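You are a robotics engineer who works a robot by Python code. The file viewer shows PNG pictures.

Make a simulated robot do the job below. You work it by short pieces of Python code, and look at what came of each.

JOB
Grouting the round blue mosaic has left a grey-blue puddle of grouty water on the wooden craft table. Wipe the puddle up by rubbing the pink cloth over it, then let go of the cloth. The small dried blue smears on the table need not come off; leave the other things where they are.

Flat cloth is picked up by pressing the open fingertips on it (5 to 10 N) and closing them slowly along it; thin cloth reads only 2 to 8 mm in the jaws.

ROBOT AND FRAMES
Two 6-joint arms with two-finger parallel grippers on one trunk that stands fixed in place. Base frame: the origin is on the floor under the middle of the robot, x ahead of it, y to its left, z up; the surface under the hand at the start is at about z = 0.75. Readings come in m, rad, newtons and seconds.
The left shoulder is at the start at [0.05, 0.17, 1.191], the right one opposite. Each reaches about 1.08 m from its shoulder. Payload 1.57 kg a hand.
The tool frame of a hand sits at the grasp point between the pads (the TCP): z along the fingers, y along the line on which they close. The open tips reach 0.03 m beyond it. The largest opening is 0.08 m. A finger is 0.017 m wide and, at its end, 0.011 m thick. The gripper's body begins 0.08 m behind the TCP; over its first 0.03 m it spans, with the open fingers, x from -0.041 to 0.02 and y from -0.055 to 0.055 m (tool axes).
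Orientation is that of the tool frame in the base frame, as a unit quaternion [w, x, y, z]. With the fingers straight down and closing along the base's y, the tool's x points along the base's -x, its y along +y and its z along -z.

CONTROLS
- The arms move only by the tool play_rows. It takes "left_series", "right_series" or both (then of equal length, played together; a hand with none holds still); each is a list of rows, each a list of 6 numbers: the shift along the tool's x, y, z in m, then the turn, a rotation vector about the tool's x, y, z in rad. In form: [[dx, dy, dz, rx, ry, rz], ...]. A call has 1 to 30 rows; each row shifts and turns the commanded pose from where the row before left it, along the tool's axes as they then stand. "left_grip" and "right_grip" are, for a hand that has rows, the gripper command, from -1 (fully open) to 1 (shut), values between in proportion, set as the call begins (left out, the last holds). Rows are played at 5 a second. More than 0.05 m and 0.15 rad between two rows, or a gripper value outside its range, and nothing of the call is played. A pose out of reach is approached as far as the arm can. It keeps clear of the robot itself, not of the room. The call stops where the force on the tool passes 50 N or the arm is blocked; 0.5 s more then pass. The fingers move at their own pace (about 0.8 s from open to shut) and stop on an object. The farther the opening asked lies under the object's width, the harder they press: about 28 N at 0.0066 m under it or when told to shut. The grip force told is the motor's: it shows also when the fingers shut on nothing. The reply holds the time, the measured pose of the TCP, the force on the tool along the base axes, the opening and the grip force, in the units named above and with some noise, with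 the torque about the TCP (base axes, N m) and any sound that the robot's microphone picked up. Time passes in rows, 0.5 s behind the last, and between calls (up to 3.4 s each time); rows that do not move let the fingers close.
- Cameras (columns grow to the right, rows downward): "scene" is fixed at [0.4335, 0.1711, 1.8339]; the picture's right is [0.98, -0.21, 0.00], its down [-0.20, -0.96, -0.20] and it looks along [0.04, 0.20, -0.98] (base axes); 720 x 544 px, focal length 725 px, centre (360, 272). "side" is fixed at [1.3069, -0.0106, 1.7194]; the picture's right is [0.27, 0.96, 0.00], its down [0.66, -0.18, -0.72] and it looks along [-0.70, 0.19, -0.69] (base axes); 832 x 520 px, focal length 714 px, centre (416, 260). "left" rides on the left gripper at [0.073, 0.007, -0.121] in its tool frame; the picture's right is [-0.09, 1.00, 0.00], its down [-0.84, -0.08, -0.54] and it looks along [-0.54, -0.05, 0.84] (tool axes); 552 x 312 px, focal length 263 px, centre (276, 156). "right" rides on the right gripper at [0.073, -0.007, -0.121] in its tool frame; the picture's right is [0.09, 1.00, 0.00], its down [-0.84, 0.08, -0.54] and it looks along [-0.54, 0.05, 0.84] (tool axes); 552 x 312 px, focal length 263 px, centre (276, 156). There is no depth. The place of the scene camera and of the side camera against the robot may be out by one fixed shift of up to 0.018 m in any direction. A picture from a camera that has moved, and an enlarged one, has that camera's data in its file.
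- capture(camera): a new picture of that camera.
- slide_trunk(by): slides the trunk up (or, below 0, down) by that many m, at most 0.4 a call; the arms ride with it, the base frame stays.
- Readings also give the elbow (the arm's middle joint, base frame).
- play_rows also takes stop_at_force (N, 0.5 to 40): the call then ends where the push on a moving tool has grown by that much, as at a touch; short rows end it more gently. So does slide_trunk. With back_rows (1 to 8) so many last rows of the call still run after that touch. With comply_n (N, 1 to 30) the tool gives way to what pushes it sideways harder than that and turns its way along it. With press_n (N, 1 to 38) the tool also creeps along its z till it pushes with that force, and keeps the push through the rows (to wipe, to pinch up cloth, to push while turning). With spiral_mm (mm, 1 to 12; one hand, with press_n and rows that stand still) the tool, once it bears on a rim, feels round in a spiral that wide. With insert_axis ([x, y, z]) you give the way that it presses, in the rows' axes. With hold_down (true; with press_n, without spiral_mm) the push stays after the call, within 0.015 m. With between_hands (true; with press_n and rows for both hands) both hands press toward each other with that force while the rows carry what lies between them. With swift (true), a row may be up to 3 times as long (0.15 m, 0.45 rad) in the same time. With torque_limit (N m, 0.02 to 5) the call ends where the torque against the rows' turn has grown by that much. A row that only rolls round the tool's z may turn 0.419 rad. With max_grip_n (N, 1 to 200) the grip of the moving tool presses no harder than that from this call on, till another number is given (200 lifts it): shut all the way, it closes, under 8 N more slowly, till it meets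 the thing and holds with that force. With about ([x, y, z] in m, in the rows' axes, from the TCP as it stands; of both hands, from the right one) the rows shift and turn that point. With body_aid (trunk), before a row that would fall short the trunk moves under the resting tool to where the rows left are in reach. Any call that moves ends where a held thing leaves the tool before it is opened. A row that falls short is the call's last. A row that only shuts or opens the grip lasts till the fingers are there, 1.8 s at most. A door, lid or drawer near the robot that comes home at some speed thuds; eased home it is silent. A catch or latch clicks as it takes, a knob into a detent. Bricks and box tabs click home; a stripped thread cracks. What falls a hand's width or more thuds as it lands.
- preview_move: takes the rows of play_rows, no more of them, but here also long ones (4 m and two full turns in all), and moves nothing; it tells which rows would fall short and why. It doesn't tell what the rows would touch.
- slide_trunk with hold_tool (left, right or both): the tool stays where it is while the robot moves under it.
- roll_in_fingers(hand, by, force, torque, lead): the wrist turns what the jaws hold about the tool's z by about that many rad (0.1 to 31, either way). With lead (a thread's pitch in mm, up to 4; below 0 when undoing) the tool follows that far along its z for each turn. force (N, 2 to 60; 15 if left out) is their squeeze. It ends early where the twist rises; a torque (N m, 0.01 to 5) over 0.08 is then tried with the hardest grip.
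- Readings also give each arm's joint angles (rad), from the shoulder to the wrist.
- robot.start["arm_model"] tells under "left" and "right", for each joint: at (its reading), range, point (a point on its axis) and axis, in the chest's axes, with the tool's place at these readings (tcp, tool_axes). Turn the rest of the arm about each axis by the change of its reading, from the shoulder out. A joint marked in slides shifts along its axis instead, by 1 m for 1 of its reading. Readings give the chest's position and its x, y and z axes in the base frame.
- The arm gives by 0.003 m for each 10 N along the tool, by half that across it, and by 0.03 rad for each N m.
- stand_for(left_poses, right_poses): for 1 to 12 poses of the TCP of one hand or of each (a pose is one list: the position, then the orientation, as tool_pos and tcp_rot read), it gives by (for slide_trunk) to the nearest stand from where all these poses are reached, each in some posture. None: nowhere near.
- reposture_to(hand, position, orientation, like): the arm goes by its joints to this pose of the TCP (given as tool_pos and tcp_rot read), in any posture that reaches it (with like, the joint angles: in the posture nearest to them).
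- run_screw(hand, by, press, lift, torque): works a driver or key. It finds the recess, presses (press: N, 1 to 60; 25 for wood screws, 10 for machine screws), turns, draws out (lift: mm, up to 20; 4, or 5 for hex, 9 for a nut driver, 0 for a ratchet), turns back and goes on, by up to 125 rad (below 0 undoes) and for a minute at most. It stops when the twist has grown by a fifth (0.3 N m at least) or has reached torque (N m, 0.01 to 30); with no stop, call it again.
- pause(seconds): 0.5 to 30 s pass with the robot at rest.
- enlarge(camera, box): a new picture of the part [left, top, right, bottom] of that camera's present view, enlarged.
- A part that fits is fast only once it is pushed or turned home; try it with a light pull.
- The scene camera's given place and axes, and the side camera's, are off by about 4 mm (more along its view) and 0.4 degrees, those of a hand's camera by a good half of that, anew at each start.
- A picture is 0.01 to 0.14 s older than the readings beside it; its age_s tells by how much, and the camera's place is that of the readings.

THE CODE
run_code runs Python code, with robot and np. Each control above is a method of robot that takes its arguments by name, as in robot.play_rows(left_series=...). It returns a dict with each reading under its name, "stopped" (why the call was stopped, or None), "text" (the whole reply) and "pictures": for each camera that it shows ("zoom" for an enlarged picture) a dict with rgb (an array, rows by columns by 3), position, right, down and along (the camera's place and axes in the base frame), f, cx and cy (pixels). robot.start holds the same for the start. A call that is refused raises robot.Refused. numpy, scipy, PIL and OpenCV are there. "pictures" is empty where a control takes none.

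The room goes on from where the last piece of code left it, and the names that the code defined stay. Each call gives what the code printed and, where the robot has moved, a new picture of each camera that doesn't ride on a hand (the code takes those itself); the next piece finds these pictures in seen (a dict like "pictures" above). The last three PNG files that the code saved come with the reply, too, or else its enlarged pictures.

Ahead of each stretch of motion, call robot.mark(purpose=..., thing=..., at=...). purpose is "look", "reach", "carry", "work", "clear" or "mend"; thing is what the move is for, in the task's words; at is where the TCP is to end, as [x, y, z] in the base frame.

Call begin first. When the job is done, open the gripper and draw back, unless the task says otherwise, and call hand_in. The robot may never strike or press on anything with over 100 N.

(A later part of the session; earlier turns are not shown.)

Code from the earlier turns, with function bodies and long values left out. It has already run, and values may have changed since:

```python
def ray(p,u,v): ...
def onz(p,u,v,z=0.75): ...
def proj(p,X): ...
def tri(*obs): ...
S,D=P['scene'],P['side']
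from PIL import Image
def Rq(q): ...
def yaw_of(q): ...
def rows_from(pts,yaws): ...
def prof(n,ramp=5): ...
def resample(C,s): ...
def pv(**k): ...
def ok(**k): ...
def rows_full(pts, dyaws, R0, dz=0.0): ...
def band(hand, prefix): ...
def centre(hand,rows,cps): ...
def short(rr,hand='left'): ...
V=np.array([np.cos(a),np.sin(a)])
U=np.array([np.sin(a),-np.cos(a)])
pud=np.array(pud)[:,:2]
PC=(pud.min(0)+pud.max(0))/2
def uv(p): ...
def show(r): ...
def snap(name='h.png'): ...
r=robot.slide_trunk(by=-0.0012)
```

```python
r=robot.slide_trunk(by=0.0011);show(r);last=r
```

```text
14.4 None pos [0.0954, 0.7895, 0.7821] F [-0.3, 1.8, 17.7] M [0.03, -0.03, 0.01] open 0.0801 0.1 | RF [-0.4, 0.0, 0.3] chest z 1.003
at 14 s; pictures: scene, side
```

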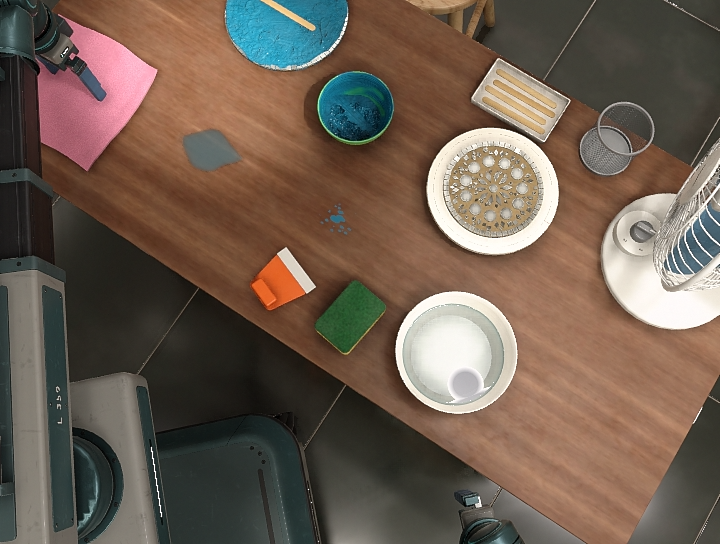

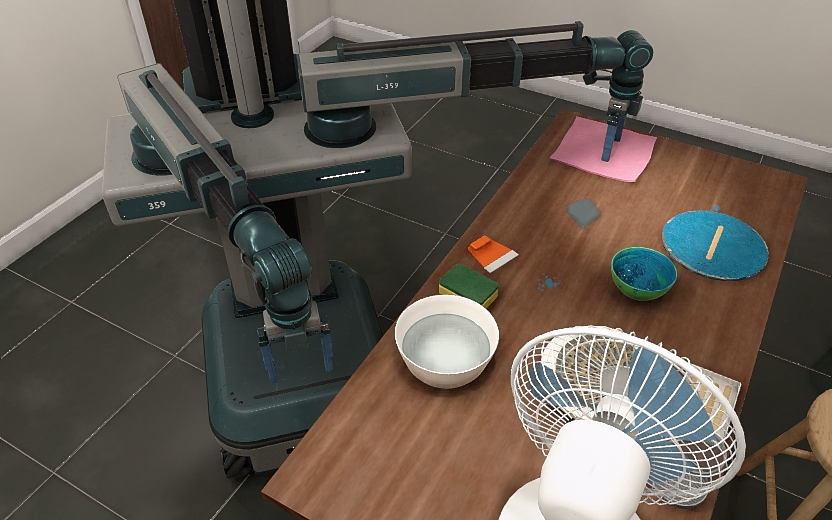

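```python
for d in (0.0002,0.00025):
    r=robot.slide_trunk(by=d);show(r);last=r
    if r['left_wrist_force'][2]<13: break
```

```text
14.9 None pos [0.0954, 0.7896, 0.7826] F [-0.1, 0.0, 7.4] M [0.02, 0.02, -0.04] open 0.0801 0.1 | RF [0.2, 0.1, 0.7] chest z 1.0034
at 15 s; pictures: scene, side
```

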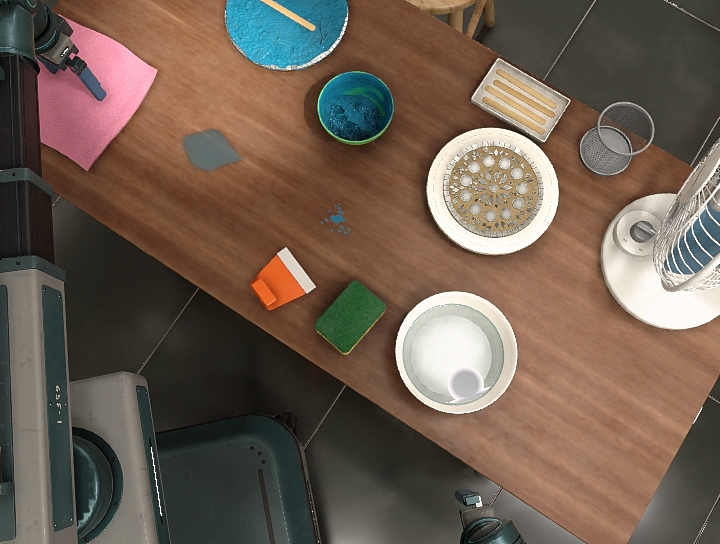

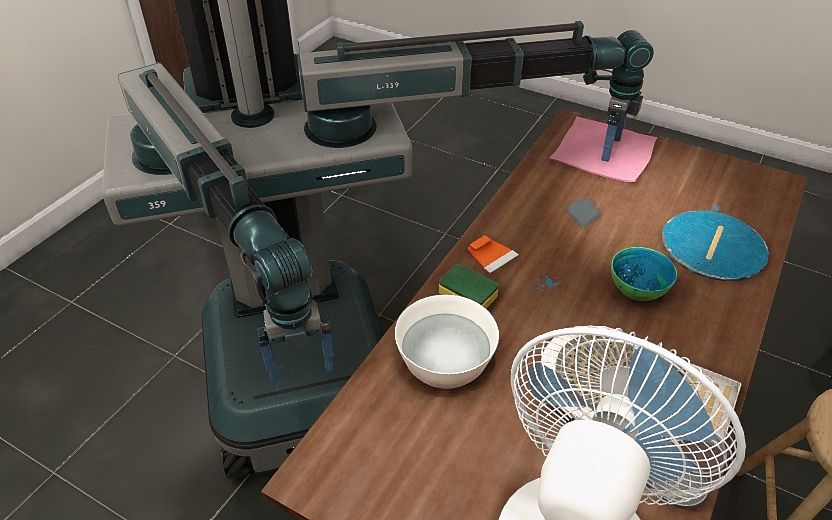

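```python
robot.mark(purpose='reach',thing='pink cloth',at=[0.095,0.790,0.783])
for g in (-0.5,0.0,0.5,1.0):
    r=robot.play_rows(left_series=[[0.]*6]*(1 if g<1 else 3),left_grip=g);show(r);last=r
H3=snap()
z=robot.enlarge(camera='side',box=[520,80,720,230]);Image.fromarray(z['pictures']['zoom']['rgb'].astype(np.uint8)).save('zs.png')
```

```text
16.1 None pos [0.0956, 0.7883, 0.7845] F [0.3, -0.4, 5.4] M [-0.04, 0.02, 0.04] open 0.0587 0.6 | RF [-0.2, 0.1, -0.3] chest z 1.0035
17.0 None pos [0.0955, 0.7884, 0.7845] F [1.0, -0.4, 5.2] M [-0.06, -0.01, 0.02] open 0.0389 0.0 | RF [-0.9, -0.4, 0.0] chest z 1.0035
18.1 None pos [0.0958, 0.7883, 0.7844] F [0.1, 0.4, 6.2] M [-0.01, 0.01, -0.02] open 0.0202 1.4 | RF [-0.5, 0.1, -0.3] chest z 1.0035
19.5 None pos [0.0956, 0.7881, 0.7845] F [0.2, -0.4, 7.1] M [-0.01, 0.0, -0.02] open 0.0107 24.7 | RF [0.0, 0.6, 0.7] chest z 1.0035
at 20 s; pictures: scene, side, h.png, zs.png
```

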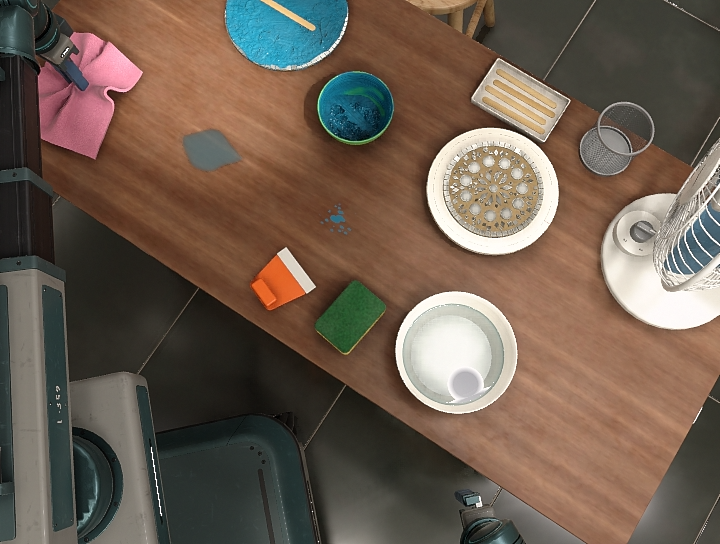

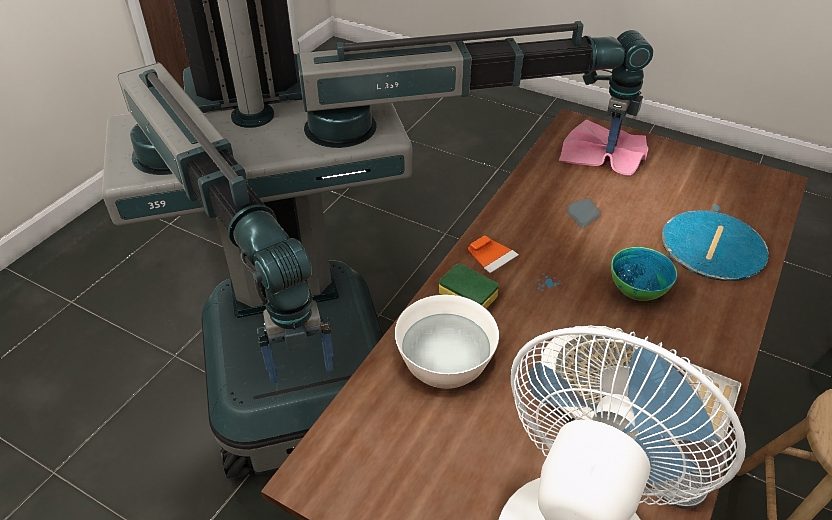

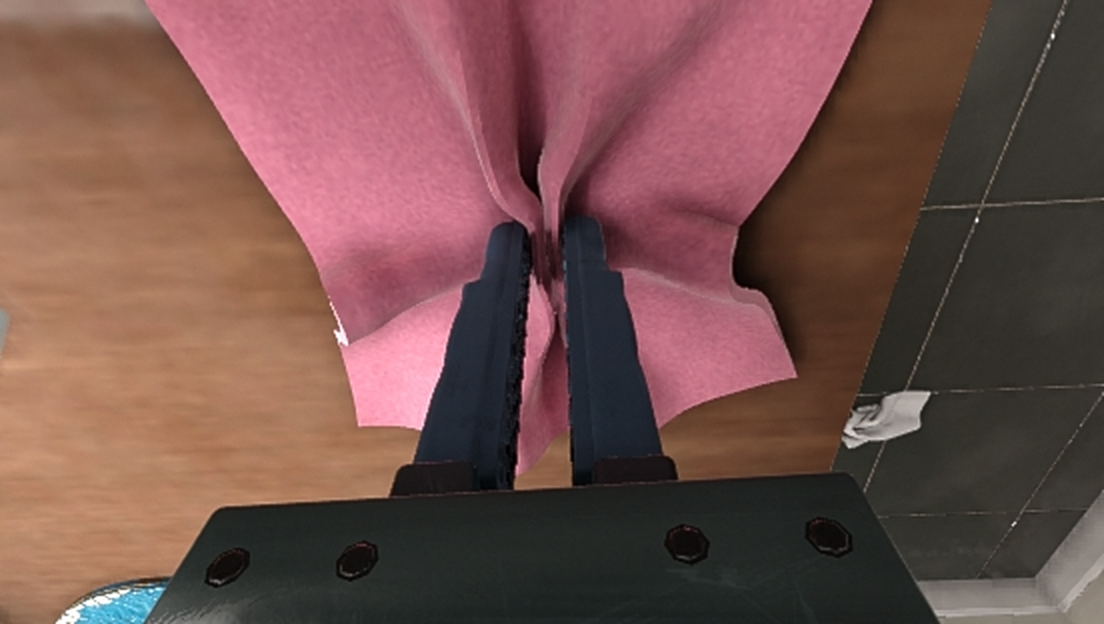

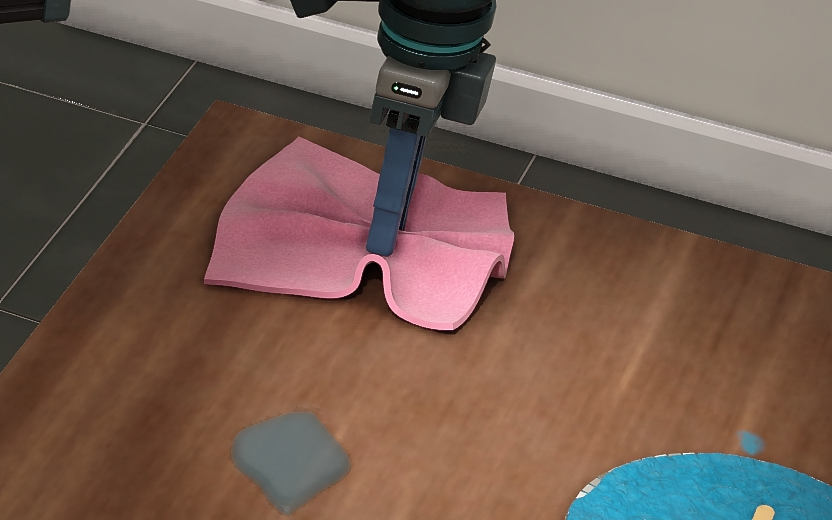

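```python
def xy(u,v): return PC+u*U+v*V
def zcentre():
    g=[dz for dz in np.arange(-0.007,0.0071,0.0005) if ok(left_series=[[0,0,float(dz),0,0,0]]) and abs(dz)>1e-6]
    return (min(g)+max(g))/2,max(g)-min(g)
def smooth_path(W,it=3):
    W=np.array(W,float)
    for _ in range(it):
        Q=[W[0]]
        for p,q in zip(W[:-1],W[1:]):
            L=np.linalg.norm(q-p);f=min(0.25,0.006/max(L,1e-9))
            Q+= [p+(q-p)*f,q-(q-p)*f]
        W=np.array(Q+[W[-1]])
    return W
import re
def follow(T):
    # T: row end points (base xy); goes on from the measured pose if a row falls short
    global last
    T=[np.array(p) for p in T]
    for attempt in range(5):
        p=np.array(last['left_tool_pos'][:2]);ya=yaw_of(last['left_tcp_rot'])
        rows=rows_from([p]+T,[ya]*(len(T)+1))
        zc=zcentre();rows[0][2]=float(zc[0])
        r=robot.play_rows(left_series=rows);last=r;print('zc',np.round(zc,4));show(r);print('   uv',uv(r['left_tool_pos']))
        m=re.search(r'as far as the arm can: row (\d+)',r['text'])
        if r['stopped'] or not m or r['left_opening']<0.002 or r['left_wrist_force'][2]>25: return r
        k=int(m.group(1));p=np.array(r['left_tool_pos'][:2])
        if np.linalg.norm(p-T[-1])<0.008: return r
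        T=T[k-1:]
        if len(T)>1 and np.linalg.norm(p-T[0])<0.006: T=T[1:]
    return r
print('cloth corners',[uv(onz(seen['scene'],*q,0.757))-uv(last['left_tool_pos']) for q in [(95,158),(143,72)]])
p=np.array(last['left_tool_pos'][:2]);e=xy(-0.06,-0.028)
robot.mark(purpose='carry',thing='pink cloth',at=[float(e[0]),float(e[1]),0.783])
r=follow([p+(e-p)*k for k in prof(11,3)[1:]])
H4=snap()
z=robot.enlarge(camera='side',box=[490,110,690,260]);Image.fromarray(z['pictures']['zoom']['rgb'].astype(np.uint8)).save('zs.png')
```

```text
cloth corners [array([ 0.103, -0.088]), array([0.084, 0.072])]
zc [0.0002 0.0055]
22.2 None pos [0.2203, 0.6536, 0.7838] F [-1.1, 0.9, 5.0] M [0.04, 0.04, -0.01] open 0.0106 24.4 | RF [0.2, 0.9, 0.1] chest z 1.0035
   uv [-0.062 -0.028]
at 22 s; pictures: scene, side, h.png, zs.png
```

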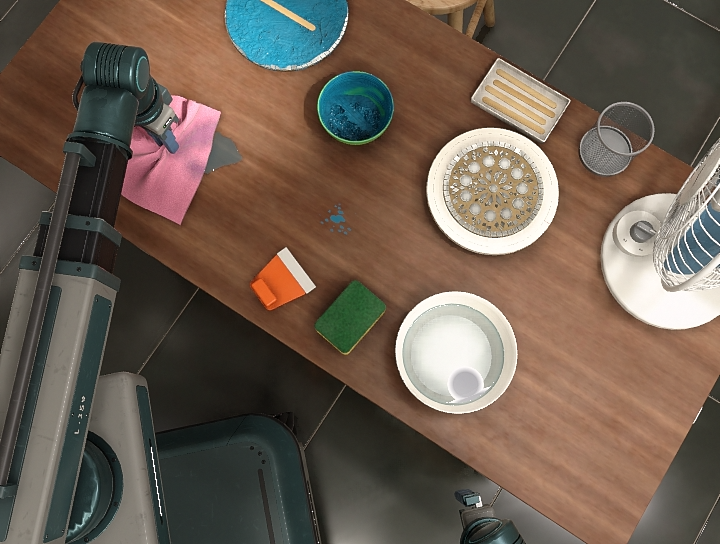

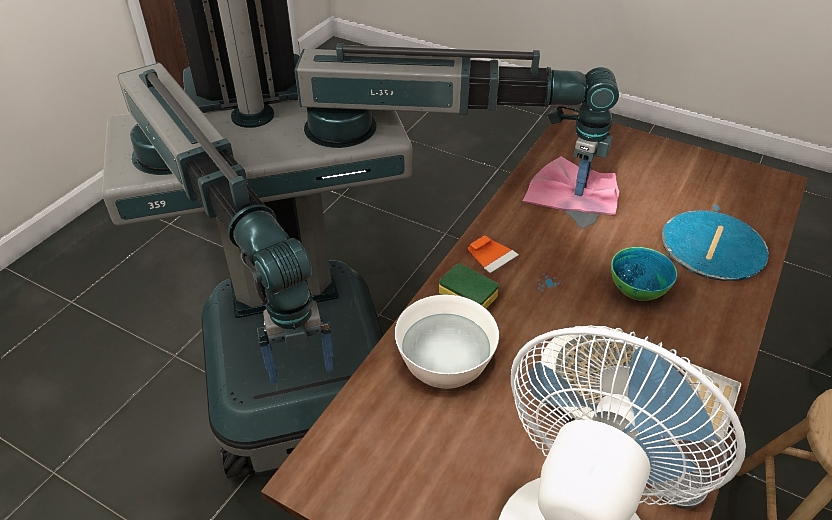

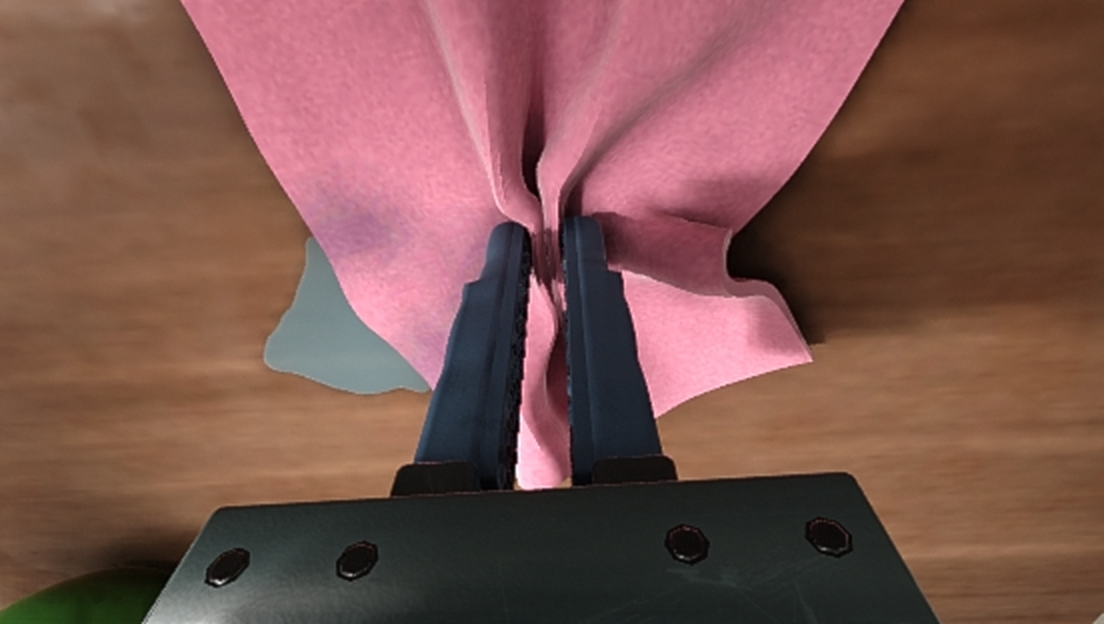

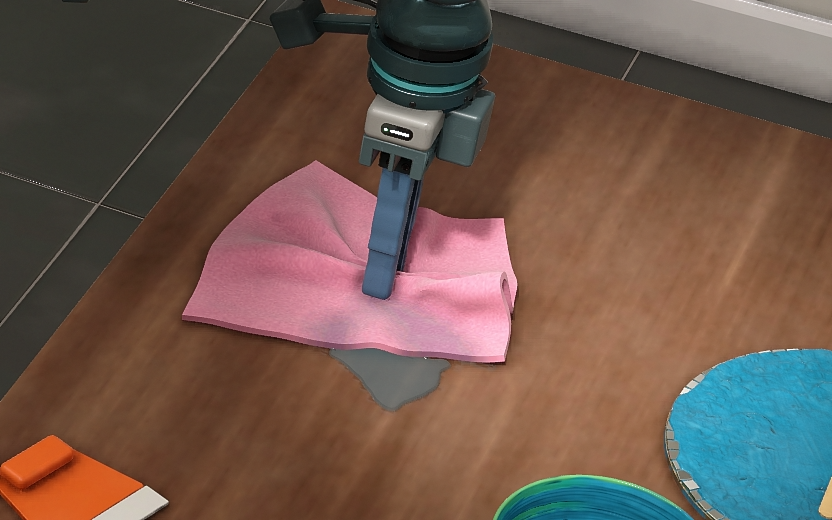

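```python
def strokes(ends,lanes,n=7):
    # ends: turning points (a,b); lanes: b in the middle of each stroke
    T=[]
    for (a0,b0),(a1,b1),bl in zip(ends[:-1],ends[1:],lanes):
        for i in range(1,n+1):
            f=i/n;a_=a0+(a1-a0)*(1-np.cos(np.pi*f))/2
            w0=max(0,1-f/0.35)**2;w1=max(0,1-(1-f)/0.35)**2
            T.append((a_,bl+(b0-bl)*w0+(b1-bl)*w1))
    return T
T=strokes([(-0.062,-0.028),(0.040,-0.021),(-0.055,-0.003),(0.048,0.014),(-0.062,0.022)],[-0.030,-0.012,0.006,0.023])
e=xy(*T[-1])
robot.mark(purpose='work',thing='puddle of grouty water',at=[float(e[0]),float(e[1]),0.783])
r=follow([xy(*q) for q in T])
H5=snap()
z=robot.enlarge(camera='side',box=[490,110,690,260]);Image.fromarray(z['pictures']['zoom']['rgb'].astype(np.uint8)).save('zs.png')
```

```text
zc [-0.0003  0.0055]
28.1 None pos [0.2559, 0.6909, 0.7838] F [2.3, -1.1, 6.2] M [-0.06, -0.06, -0.04] open 0.0106 24.4 | RF [0.6, -0.1, -0.3] chest z 1.0035
   uv [-0.061  0.023]
at 28 s; pictures: scene, side, h.png, zs.png
```

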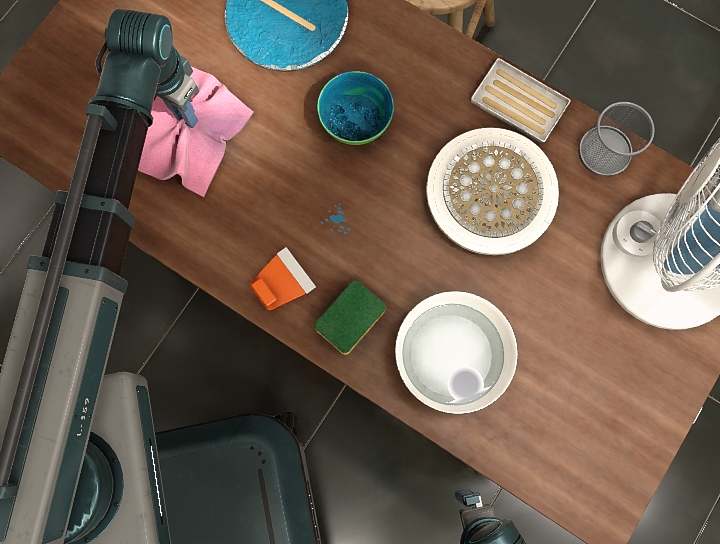

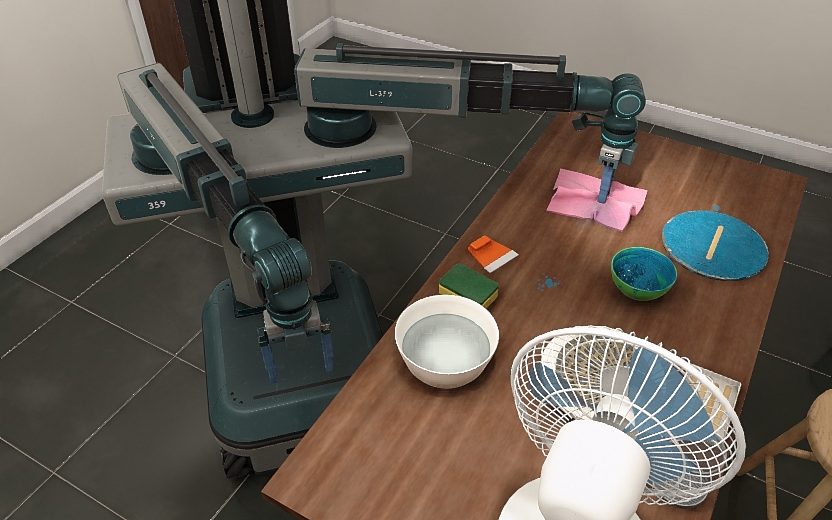

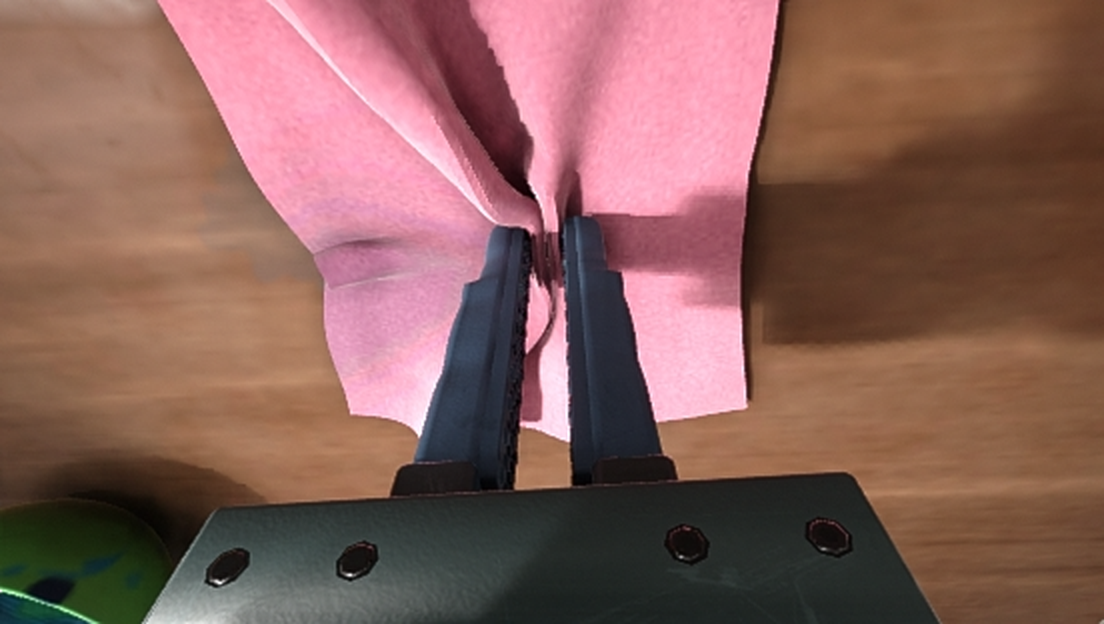

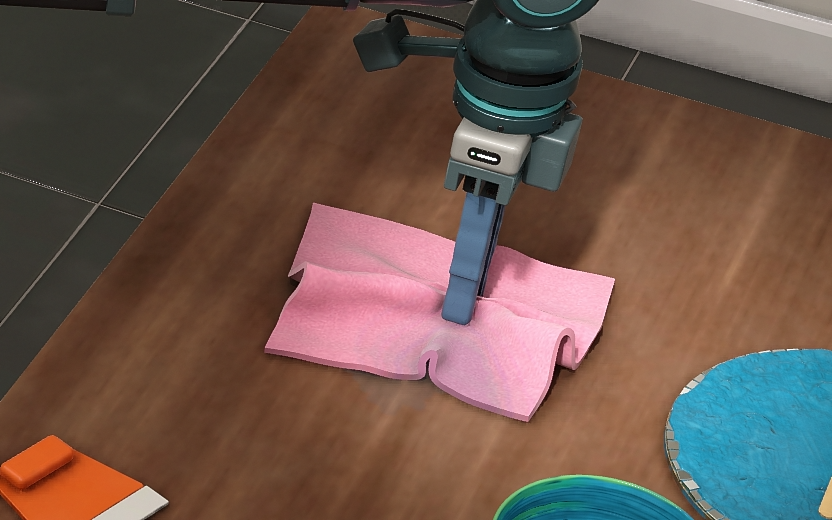

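```python
import cv2,glob
print(sorted(glob.glob('*.png'))[:8])
def avg(cam,box,n=4):
    ps=[robot.enlarge(camera=cam,box=box)['pictures']['zoom'] for _ in range(n)]
    p=dict(ps[0]);p['rgb']=np.mean([q['rgb'].astype(float) for q in ps],0);return p
def rect(p,ur=(-0.2,0.16),vr=(-0.12,0.12),res=0.0005,off=(0,0)):
    us=np.arange(*ur,res);vs=np.arange(vr[1],vr[0],-res);UU,VV=np.meshgrid(us,vs)
    X=np.dstack([PC[0]+off[0]+UU*U[0]+VV*V[0],PC[1]+off[1]+UU*U[1]+VV*V[1],np.full_like(UU,0.75)])-np.array(p['position'])
    a_=X@np.array(p['along'])
    mx=(p['cx']+p['f']*(X@np.array(p['right']))/a_-.5).astype(np.float32);my=(p['cy']+p['f']*(X@np.array(p['down']))/a_-.5).astype(np.float32)
    return cv2.remap(p['rgb'].astype(np.float32),mx,my,cv2.INTER_LINEAR)
def grey(im):
    im=cv2.GaussianBlur(im,(0,0),3);return im[...,2]/(im[...,0]+1)
OFF=(0.004,0.002)
A0=rect(S,off=OFF)
def residue(name='res.png'):
    p=avg('scene',[60,20,360,247]);A=rect(p,off=OFF)
    d=grey(A)-grey(A0)
    g=grey(A);base=np.median(g[:,560:680])
    v=np.clip((g-base+0.05)/0.25*255,0,255).astype(np.uint8)
    hm=cv2.applyColorMap(v,cv2.COLORMAP_JET)[...,::-1].copy()
    A8=A.clip(0,255).astype(np.uint8)
    ol=np.array([[(uv(q)[0]+0.2)/0.0005,(0.12-uv(q)[1])/0.0005] for q in pud],np.int32)
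    cv2.polylines(hm,[ol],True,(255,255,255),1)
    Image.fromarray(np.hstack([A8,hm])).save(name);return g,base
g,base=residue();print(base,grey(A0)[240,400])
```

```text
['h.png', 'h1.png', 'hands.png', 'hr.png', 'zs.png']
0.43828198 1.1000279
at 28 s; pictures: res.png
```

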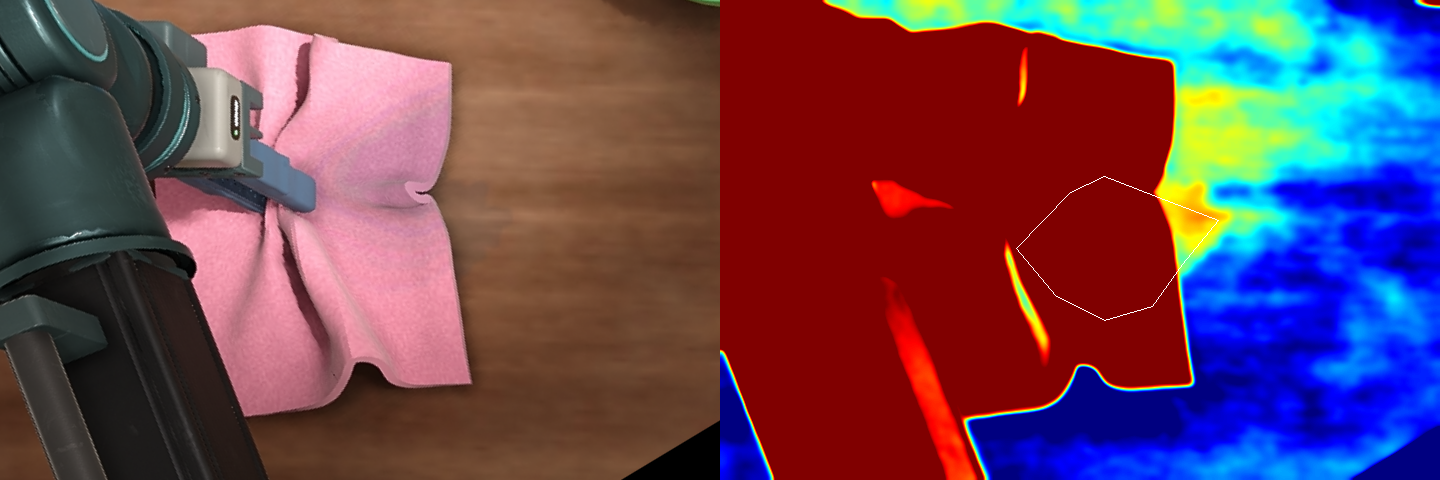

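```python
g1=g.copy()
T=strokes([(-0.061,0.023),(0.052,0.021),(-0.056,0.005),(0.053,-0.012),(-0.075,-0.024)],[0.028,0.013,-0.003,-0.024])
e=xy(*T[-1])
robot.mark(purpose='work',thing='puddle of grouty water',at=[float(e[0]),float(e[1]),0.783])
r=follow([xy(*q) for q in T])
H6=snap()
z=robot.enlarge(camera='side',box=[490,110,690,260]);Image.fromarray(z['pictures']['zoom']['rgb'].astype(np.uint8)).save('zs.png')
g,base=residue()
```

```text
zc [-0.0008  0.0055]
34.2 None pos [0.2166, 0.666, 0.7824] F [0.6, -1.6, 4.6] M [-0.05, -0.03, -0.01] open 0.0106 24.4 | RF [0.4, -0.3, 0.7] chest z 1.0035
   uv [-0.073 -0.022]
at 34 s; pictures: scene, side, h.png, zs.png, res.png
```

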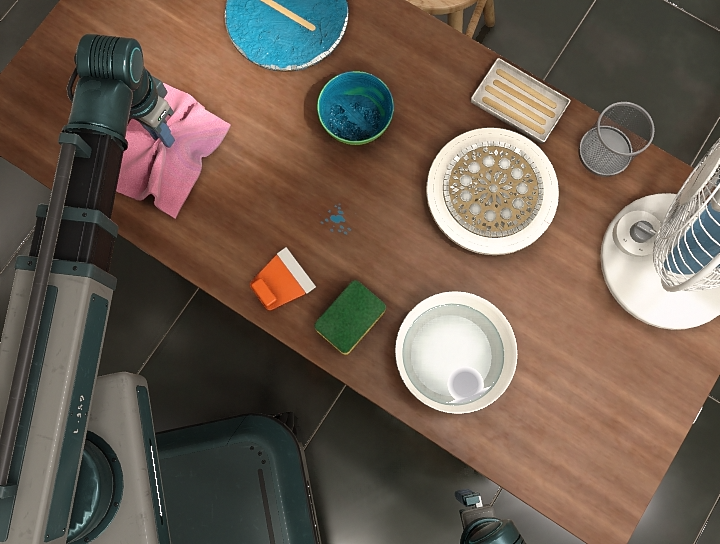

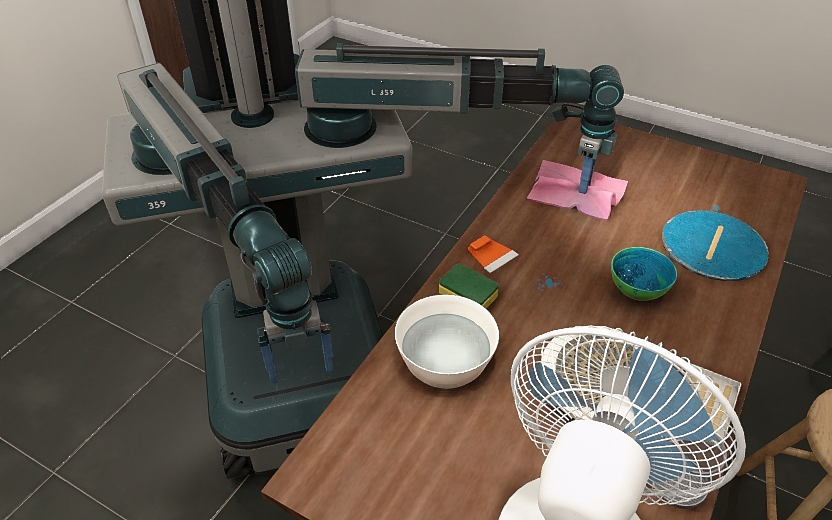

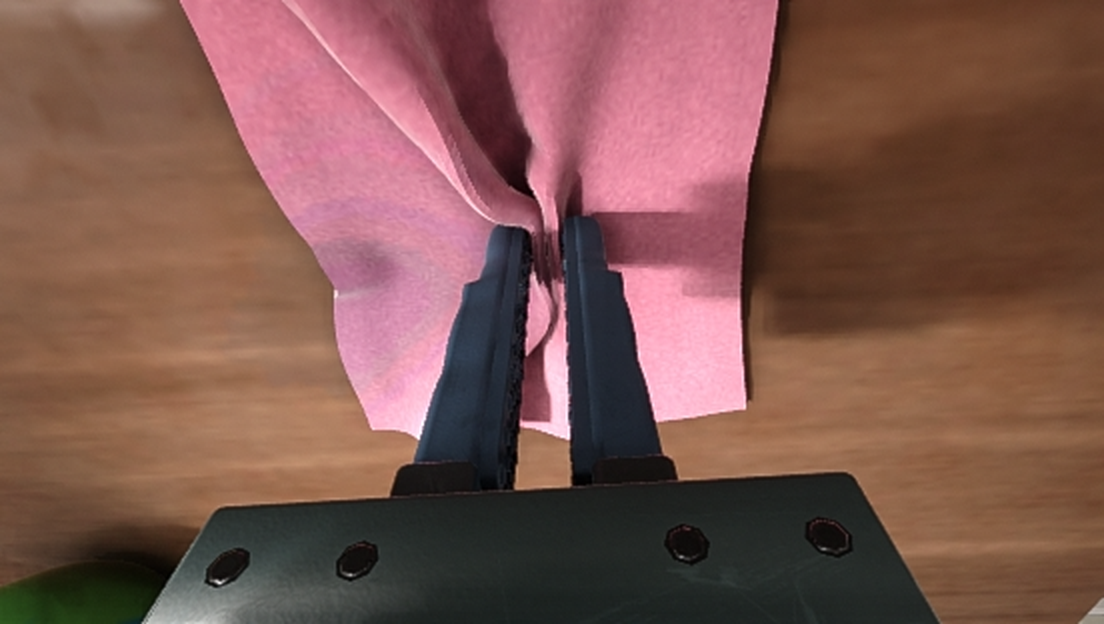

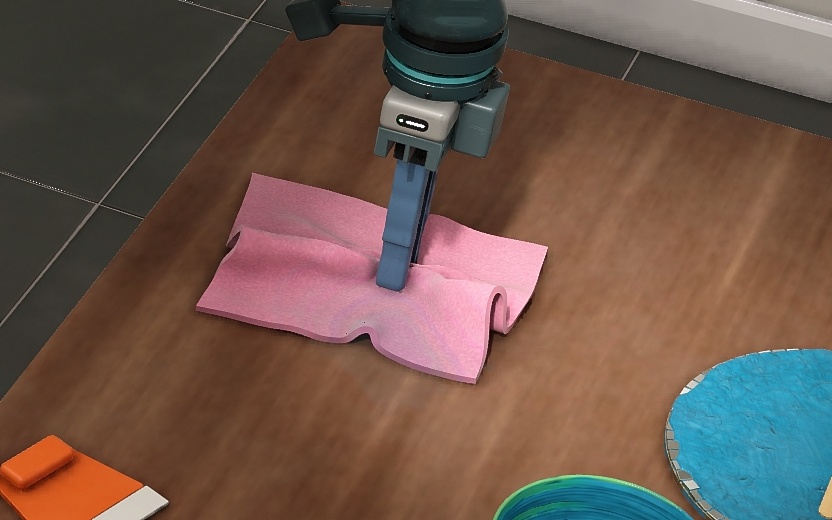

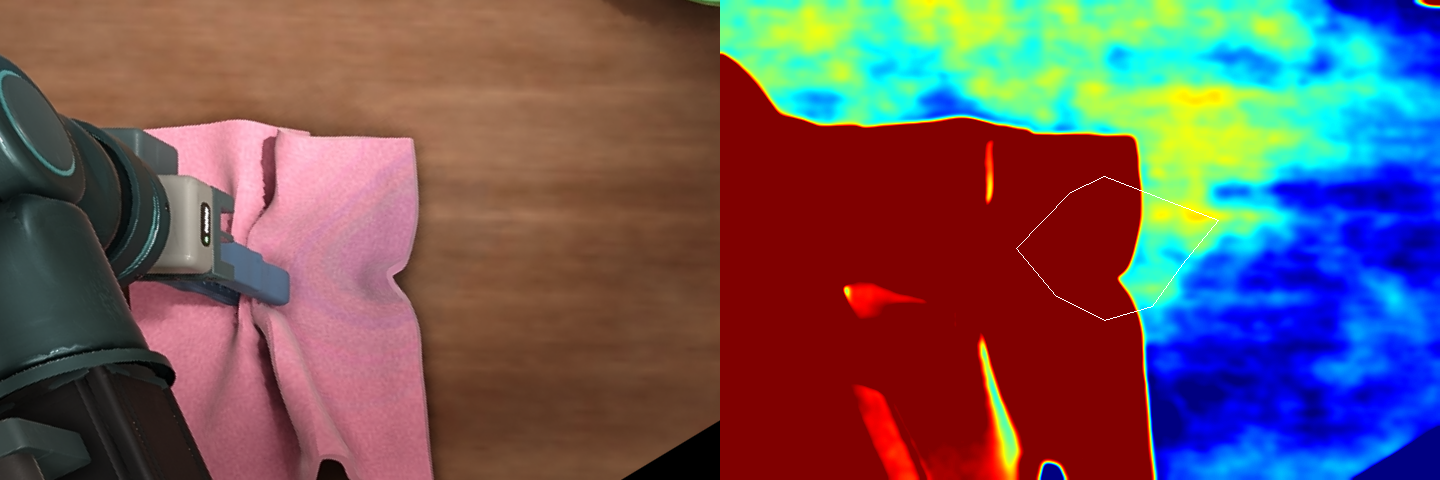

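```python
def at(G,u,v,w=8):
    i=int((0.12-v)/0.0005);j=int((u+0.2)/0.0005);return round(float(G[i-w:i+w,j-w:j+w].mean()),3)
g2=g.copy();G0=grey(A0)
for v_ in (0.045,0.025,0.012,0.0,-0.012,-0.025,-0.05):
    print(v_,[(at(G0,u_,v_),at(g1,u_,v_),at(g2,u_,v_)) for u_ in (0.02,0.035,0.05,0.07)])
ps=avg('side',[540,180,630,245],6)
im=ps['rgb'];m=np.median(im.reshape(-1,3),0)
Image.fromarray(((im-m)*3+128).clip(0,255).astype(np.uint8)).save('zs.png')
```

```text
0.045 [(0.533, 0.776, 0.53), (0.539, 0.532, 0.535), (0.538, 0.534, 0.533), (0.524, 0.521, 0.521)]
0.025 [(0.658, 0.584, 0.516), (0.52, 0.548, 0.525), (0.469, 0.466, 0.467), (0.472, 0.47, 0.471)]
0.012 [(1.036, 0.7, 0.538), (0.985, 0.565, 0.545), (0.681, 0.549, 0.529), (0.509, 0.504, 0.505)]
0.0 [(1.106, 0.735, 0.498), (1.032, 0.543, 0.513), (0.513, 0.496, 0.484), (0.465, 0.466, 0.466)]
-0.012 [(1.101, 0.714, 0.49), (0.619, 0.497, 0.473), (0.442, 0.44, 0.441), (0.425, 0.424, 0.426)]
-0.025 [(0.955, 0.7, 0.507), (0.452, 0.433, 0.448), (0.444, 0.441, 0.445), (0.426, 0.424, 0.426)]
-0.05 [(0.452, 0.678, 0.45), (0.426, 0.477, 0.426), (0.416, 0.416, 0.42), (0.425, 0.42, 0.423)]
at 34 s; pictures: zs.png
```

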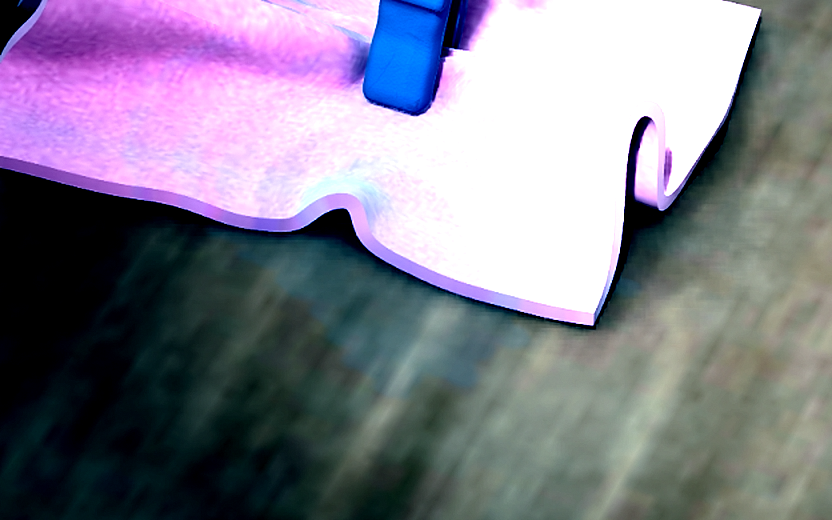

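```python
r=robot.pause(seconds=5);show(r);last=r
g3,base=residue()
for v_ in (0.025,0.012,0.0,-0.012,-0.025):
    print(v_,[(at(g2,u_,v_),at(g3,u_,v_)) for u_ in (0.02,0.035,0.05,0.07)])
```

```text
39.2 None pos [0.2165, 0.6661, 0.7824] F [1.9, -1.9, 4.9] M [-0.05, -0.06, -0.05] open 0.0106 23.9 | RF [0.0, 0.2, -0.7] chest z 1.0035
0.025 [(0.516, 0.505), (0.525, 0.515), (0.467, 0.467), (0.471, 0.47)]
0.012 [(0.538, 0.528), (0.545, 0.535), (0.529, 0.519), (0.505, 0.504)]
0.0 [(0.498, 0.486), (0.513, 0.499), (0.484, 0.476), (0.466, 0.467)]
-0.012 [(0.49, 0.478), (0.473, 0.461), (0.441, 0.441), (0.426, 0.426)]
-0.025 [(0.507, 0.496), (0.448, 0.448), (0.445, 0.444), (0.426, 0.427)]
at 39 s; pictures: scene, side, res.png
```

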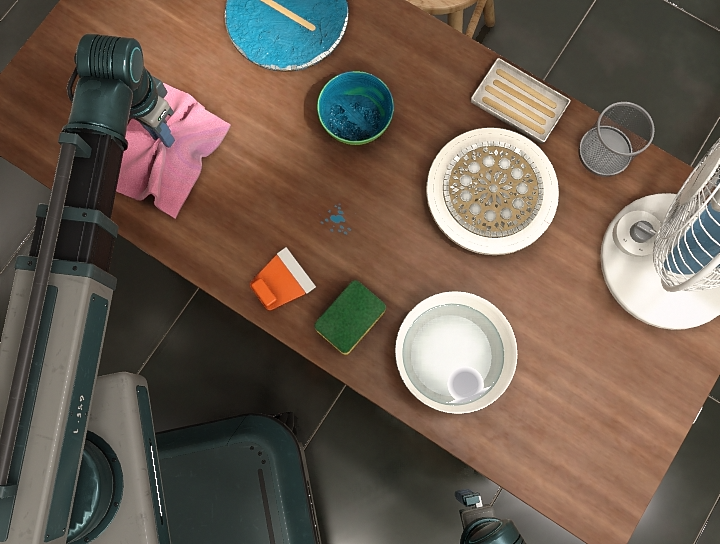

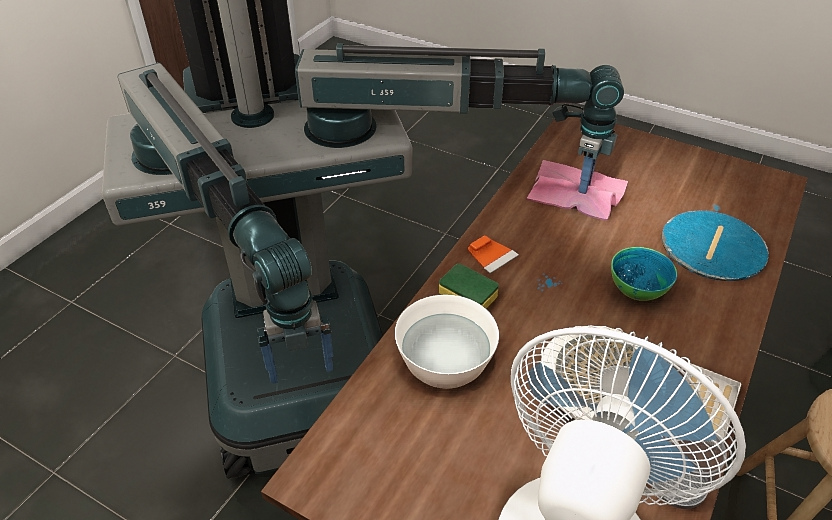

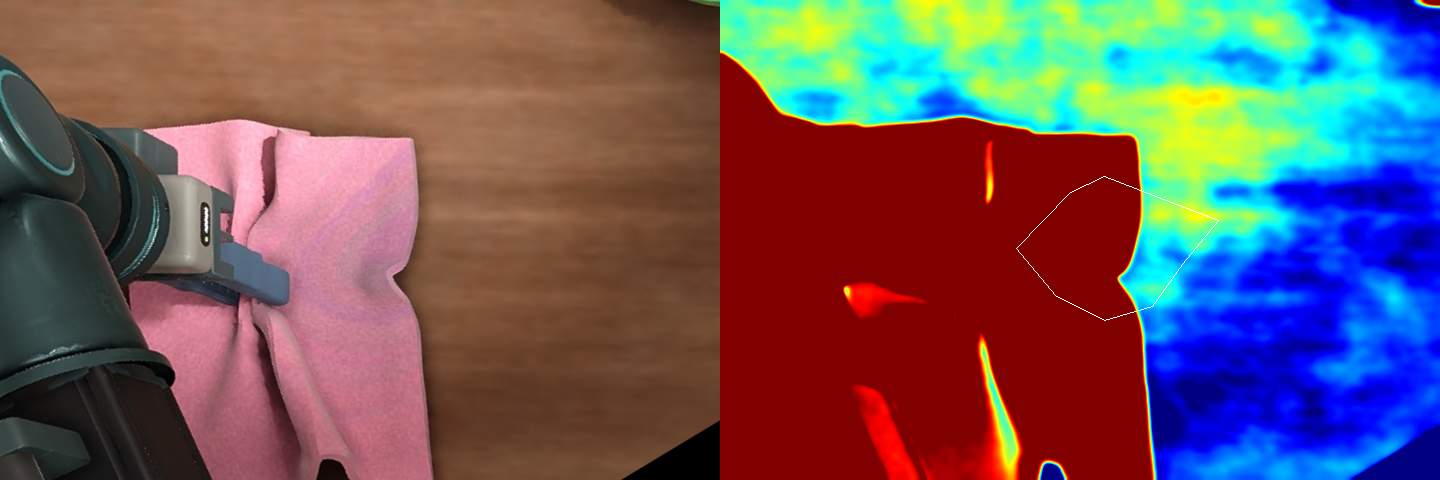

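```python
p=np.array(last['left_tool_pos'][:2]);e=xy(-0.238,-0.016)
robot.mark(purpose='carry',thing='pink cloth',at=[float(e[0]),float(e[1]),0.783])
r=follow([p+(e-p)*k for k in prof(10,3)[1:]])
H7=snap()
z=robot.enlarge(camera='side',box=[490,110,690,260]);Image.fromarray(z['pictures']['zoom']['rgb'].astype(np.uint8)).save('zs.png')
g4,base=residue()
```

```text
zc [0.0012 0.0055]
41.6 None pos [0.095, 0.7803, 0.7836] F [1.6, -1.5, 4.9] M [-0.1, -0.04, -0.03] open 0.0106 24.0 | RF [0.0, 0.2, -0.1] chest z 1.0035
   uv [-0.24  -0.021]
at 42 s; pictures: scene, side, h.png, zs.png, res.png
```

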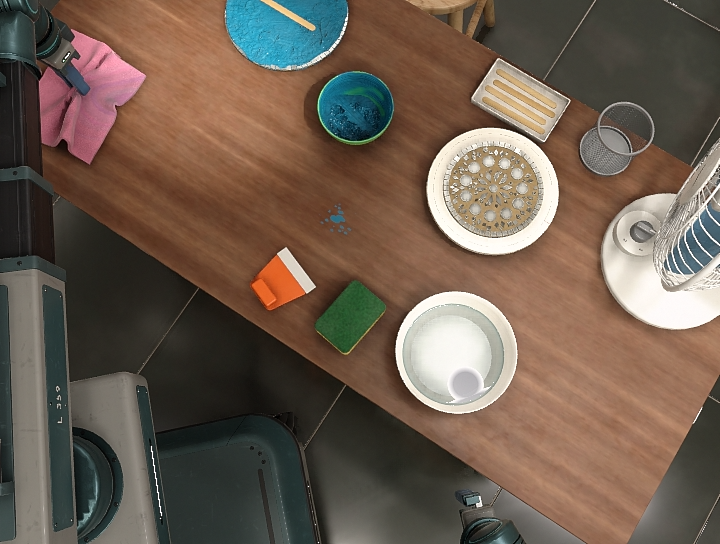

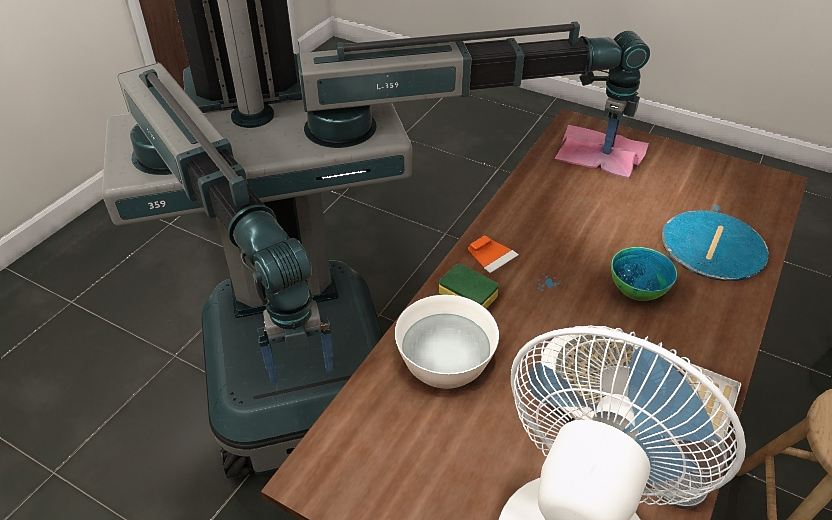

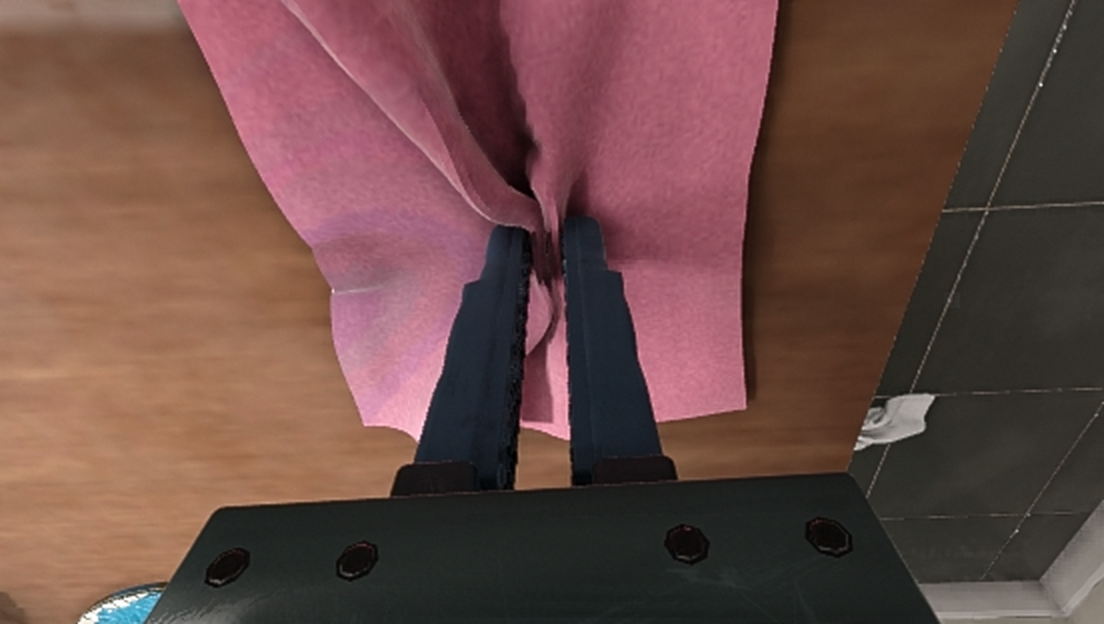

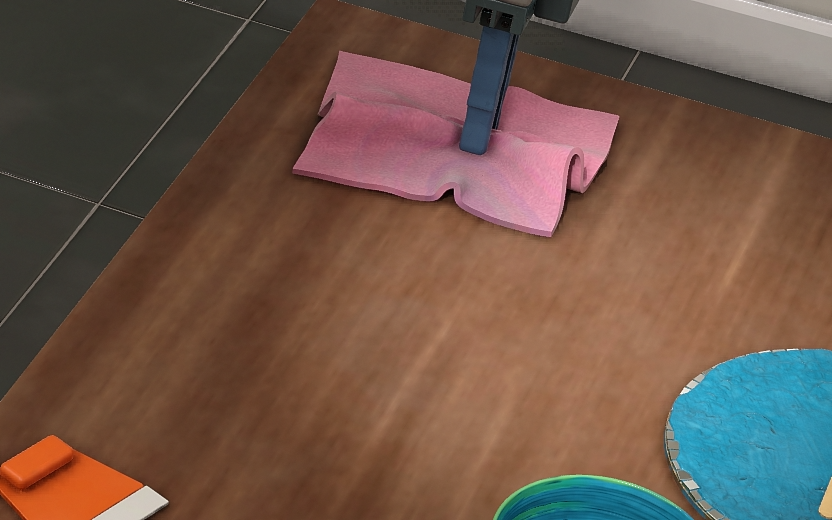

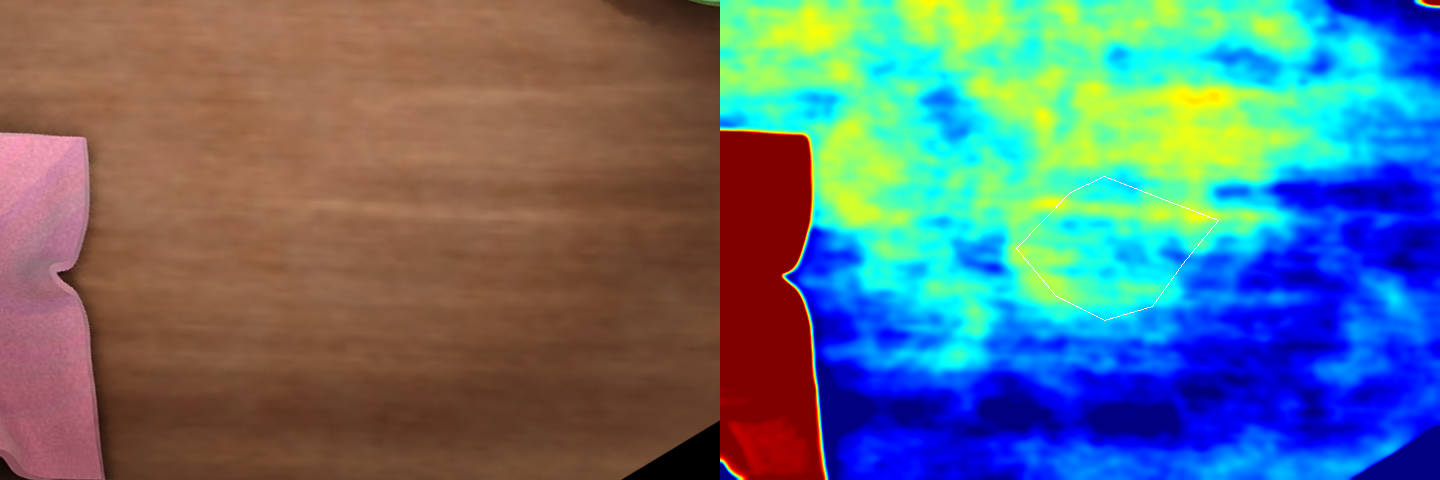

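```python
robot.mark(purpose='clear',thing='pink cloth',at=[0.095,0.780,0.923])
r=robot.play_rows(left_series=[[0.]*6],left_grip=-1);show(r)
r=robot.slide_trunk(by=0.14);show(r);last=r
H8=snap()
z=robot.enlarge(camera='side',box=[490,80,730,260]);Image.fromarray(z['pictures']['zoom']['rgb'].astype(np.uint8)).save('zs.png')
g5,base=residue()
```

```text
43.1 None pos [0.0951, 0.7803, 0.7835] F [-0.8, 1.0, 6.3] M [-0.01, 0.01, 0.03] open 0.0791 0.1 | RF [0.3, -0.2, -0.6] chest z 1.0035
45.3 None pos [0.097, 0.7815, 0.9217] F [0.0, -0.5, -0.7] M [0.02, 0.02, 0.02] open 0.08 0.0 | RF [0.7, -0.4, -0.3] chest z 1.1439
at 45 s; pictures: scene, side, h.png, zs.png, res.png
```

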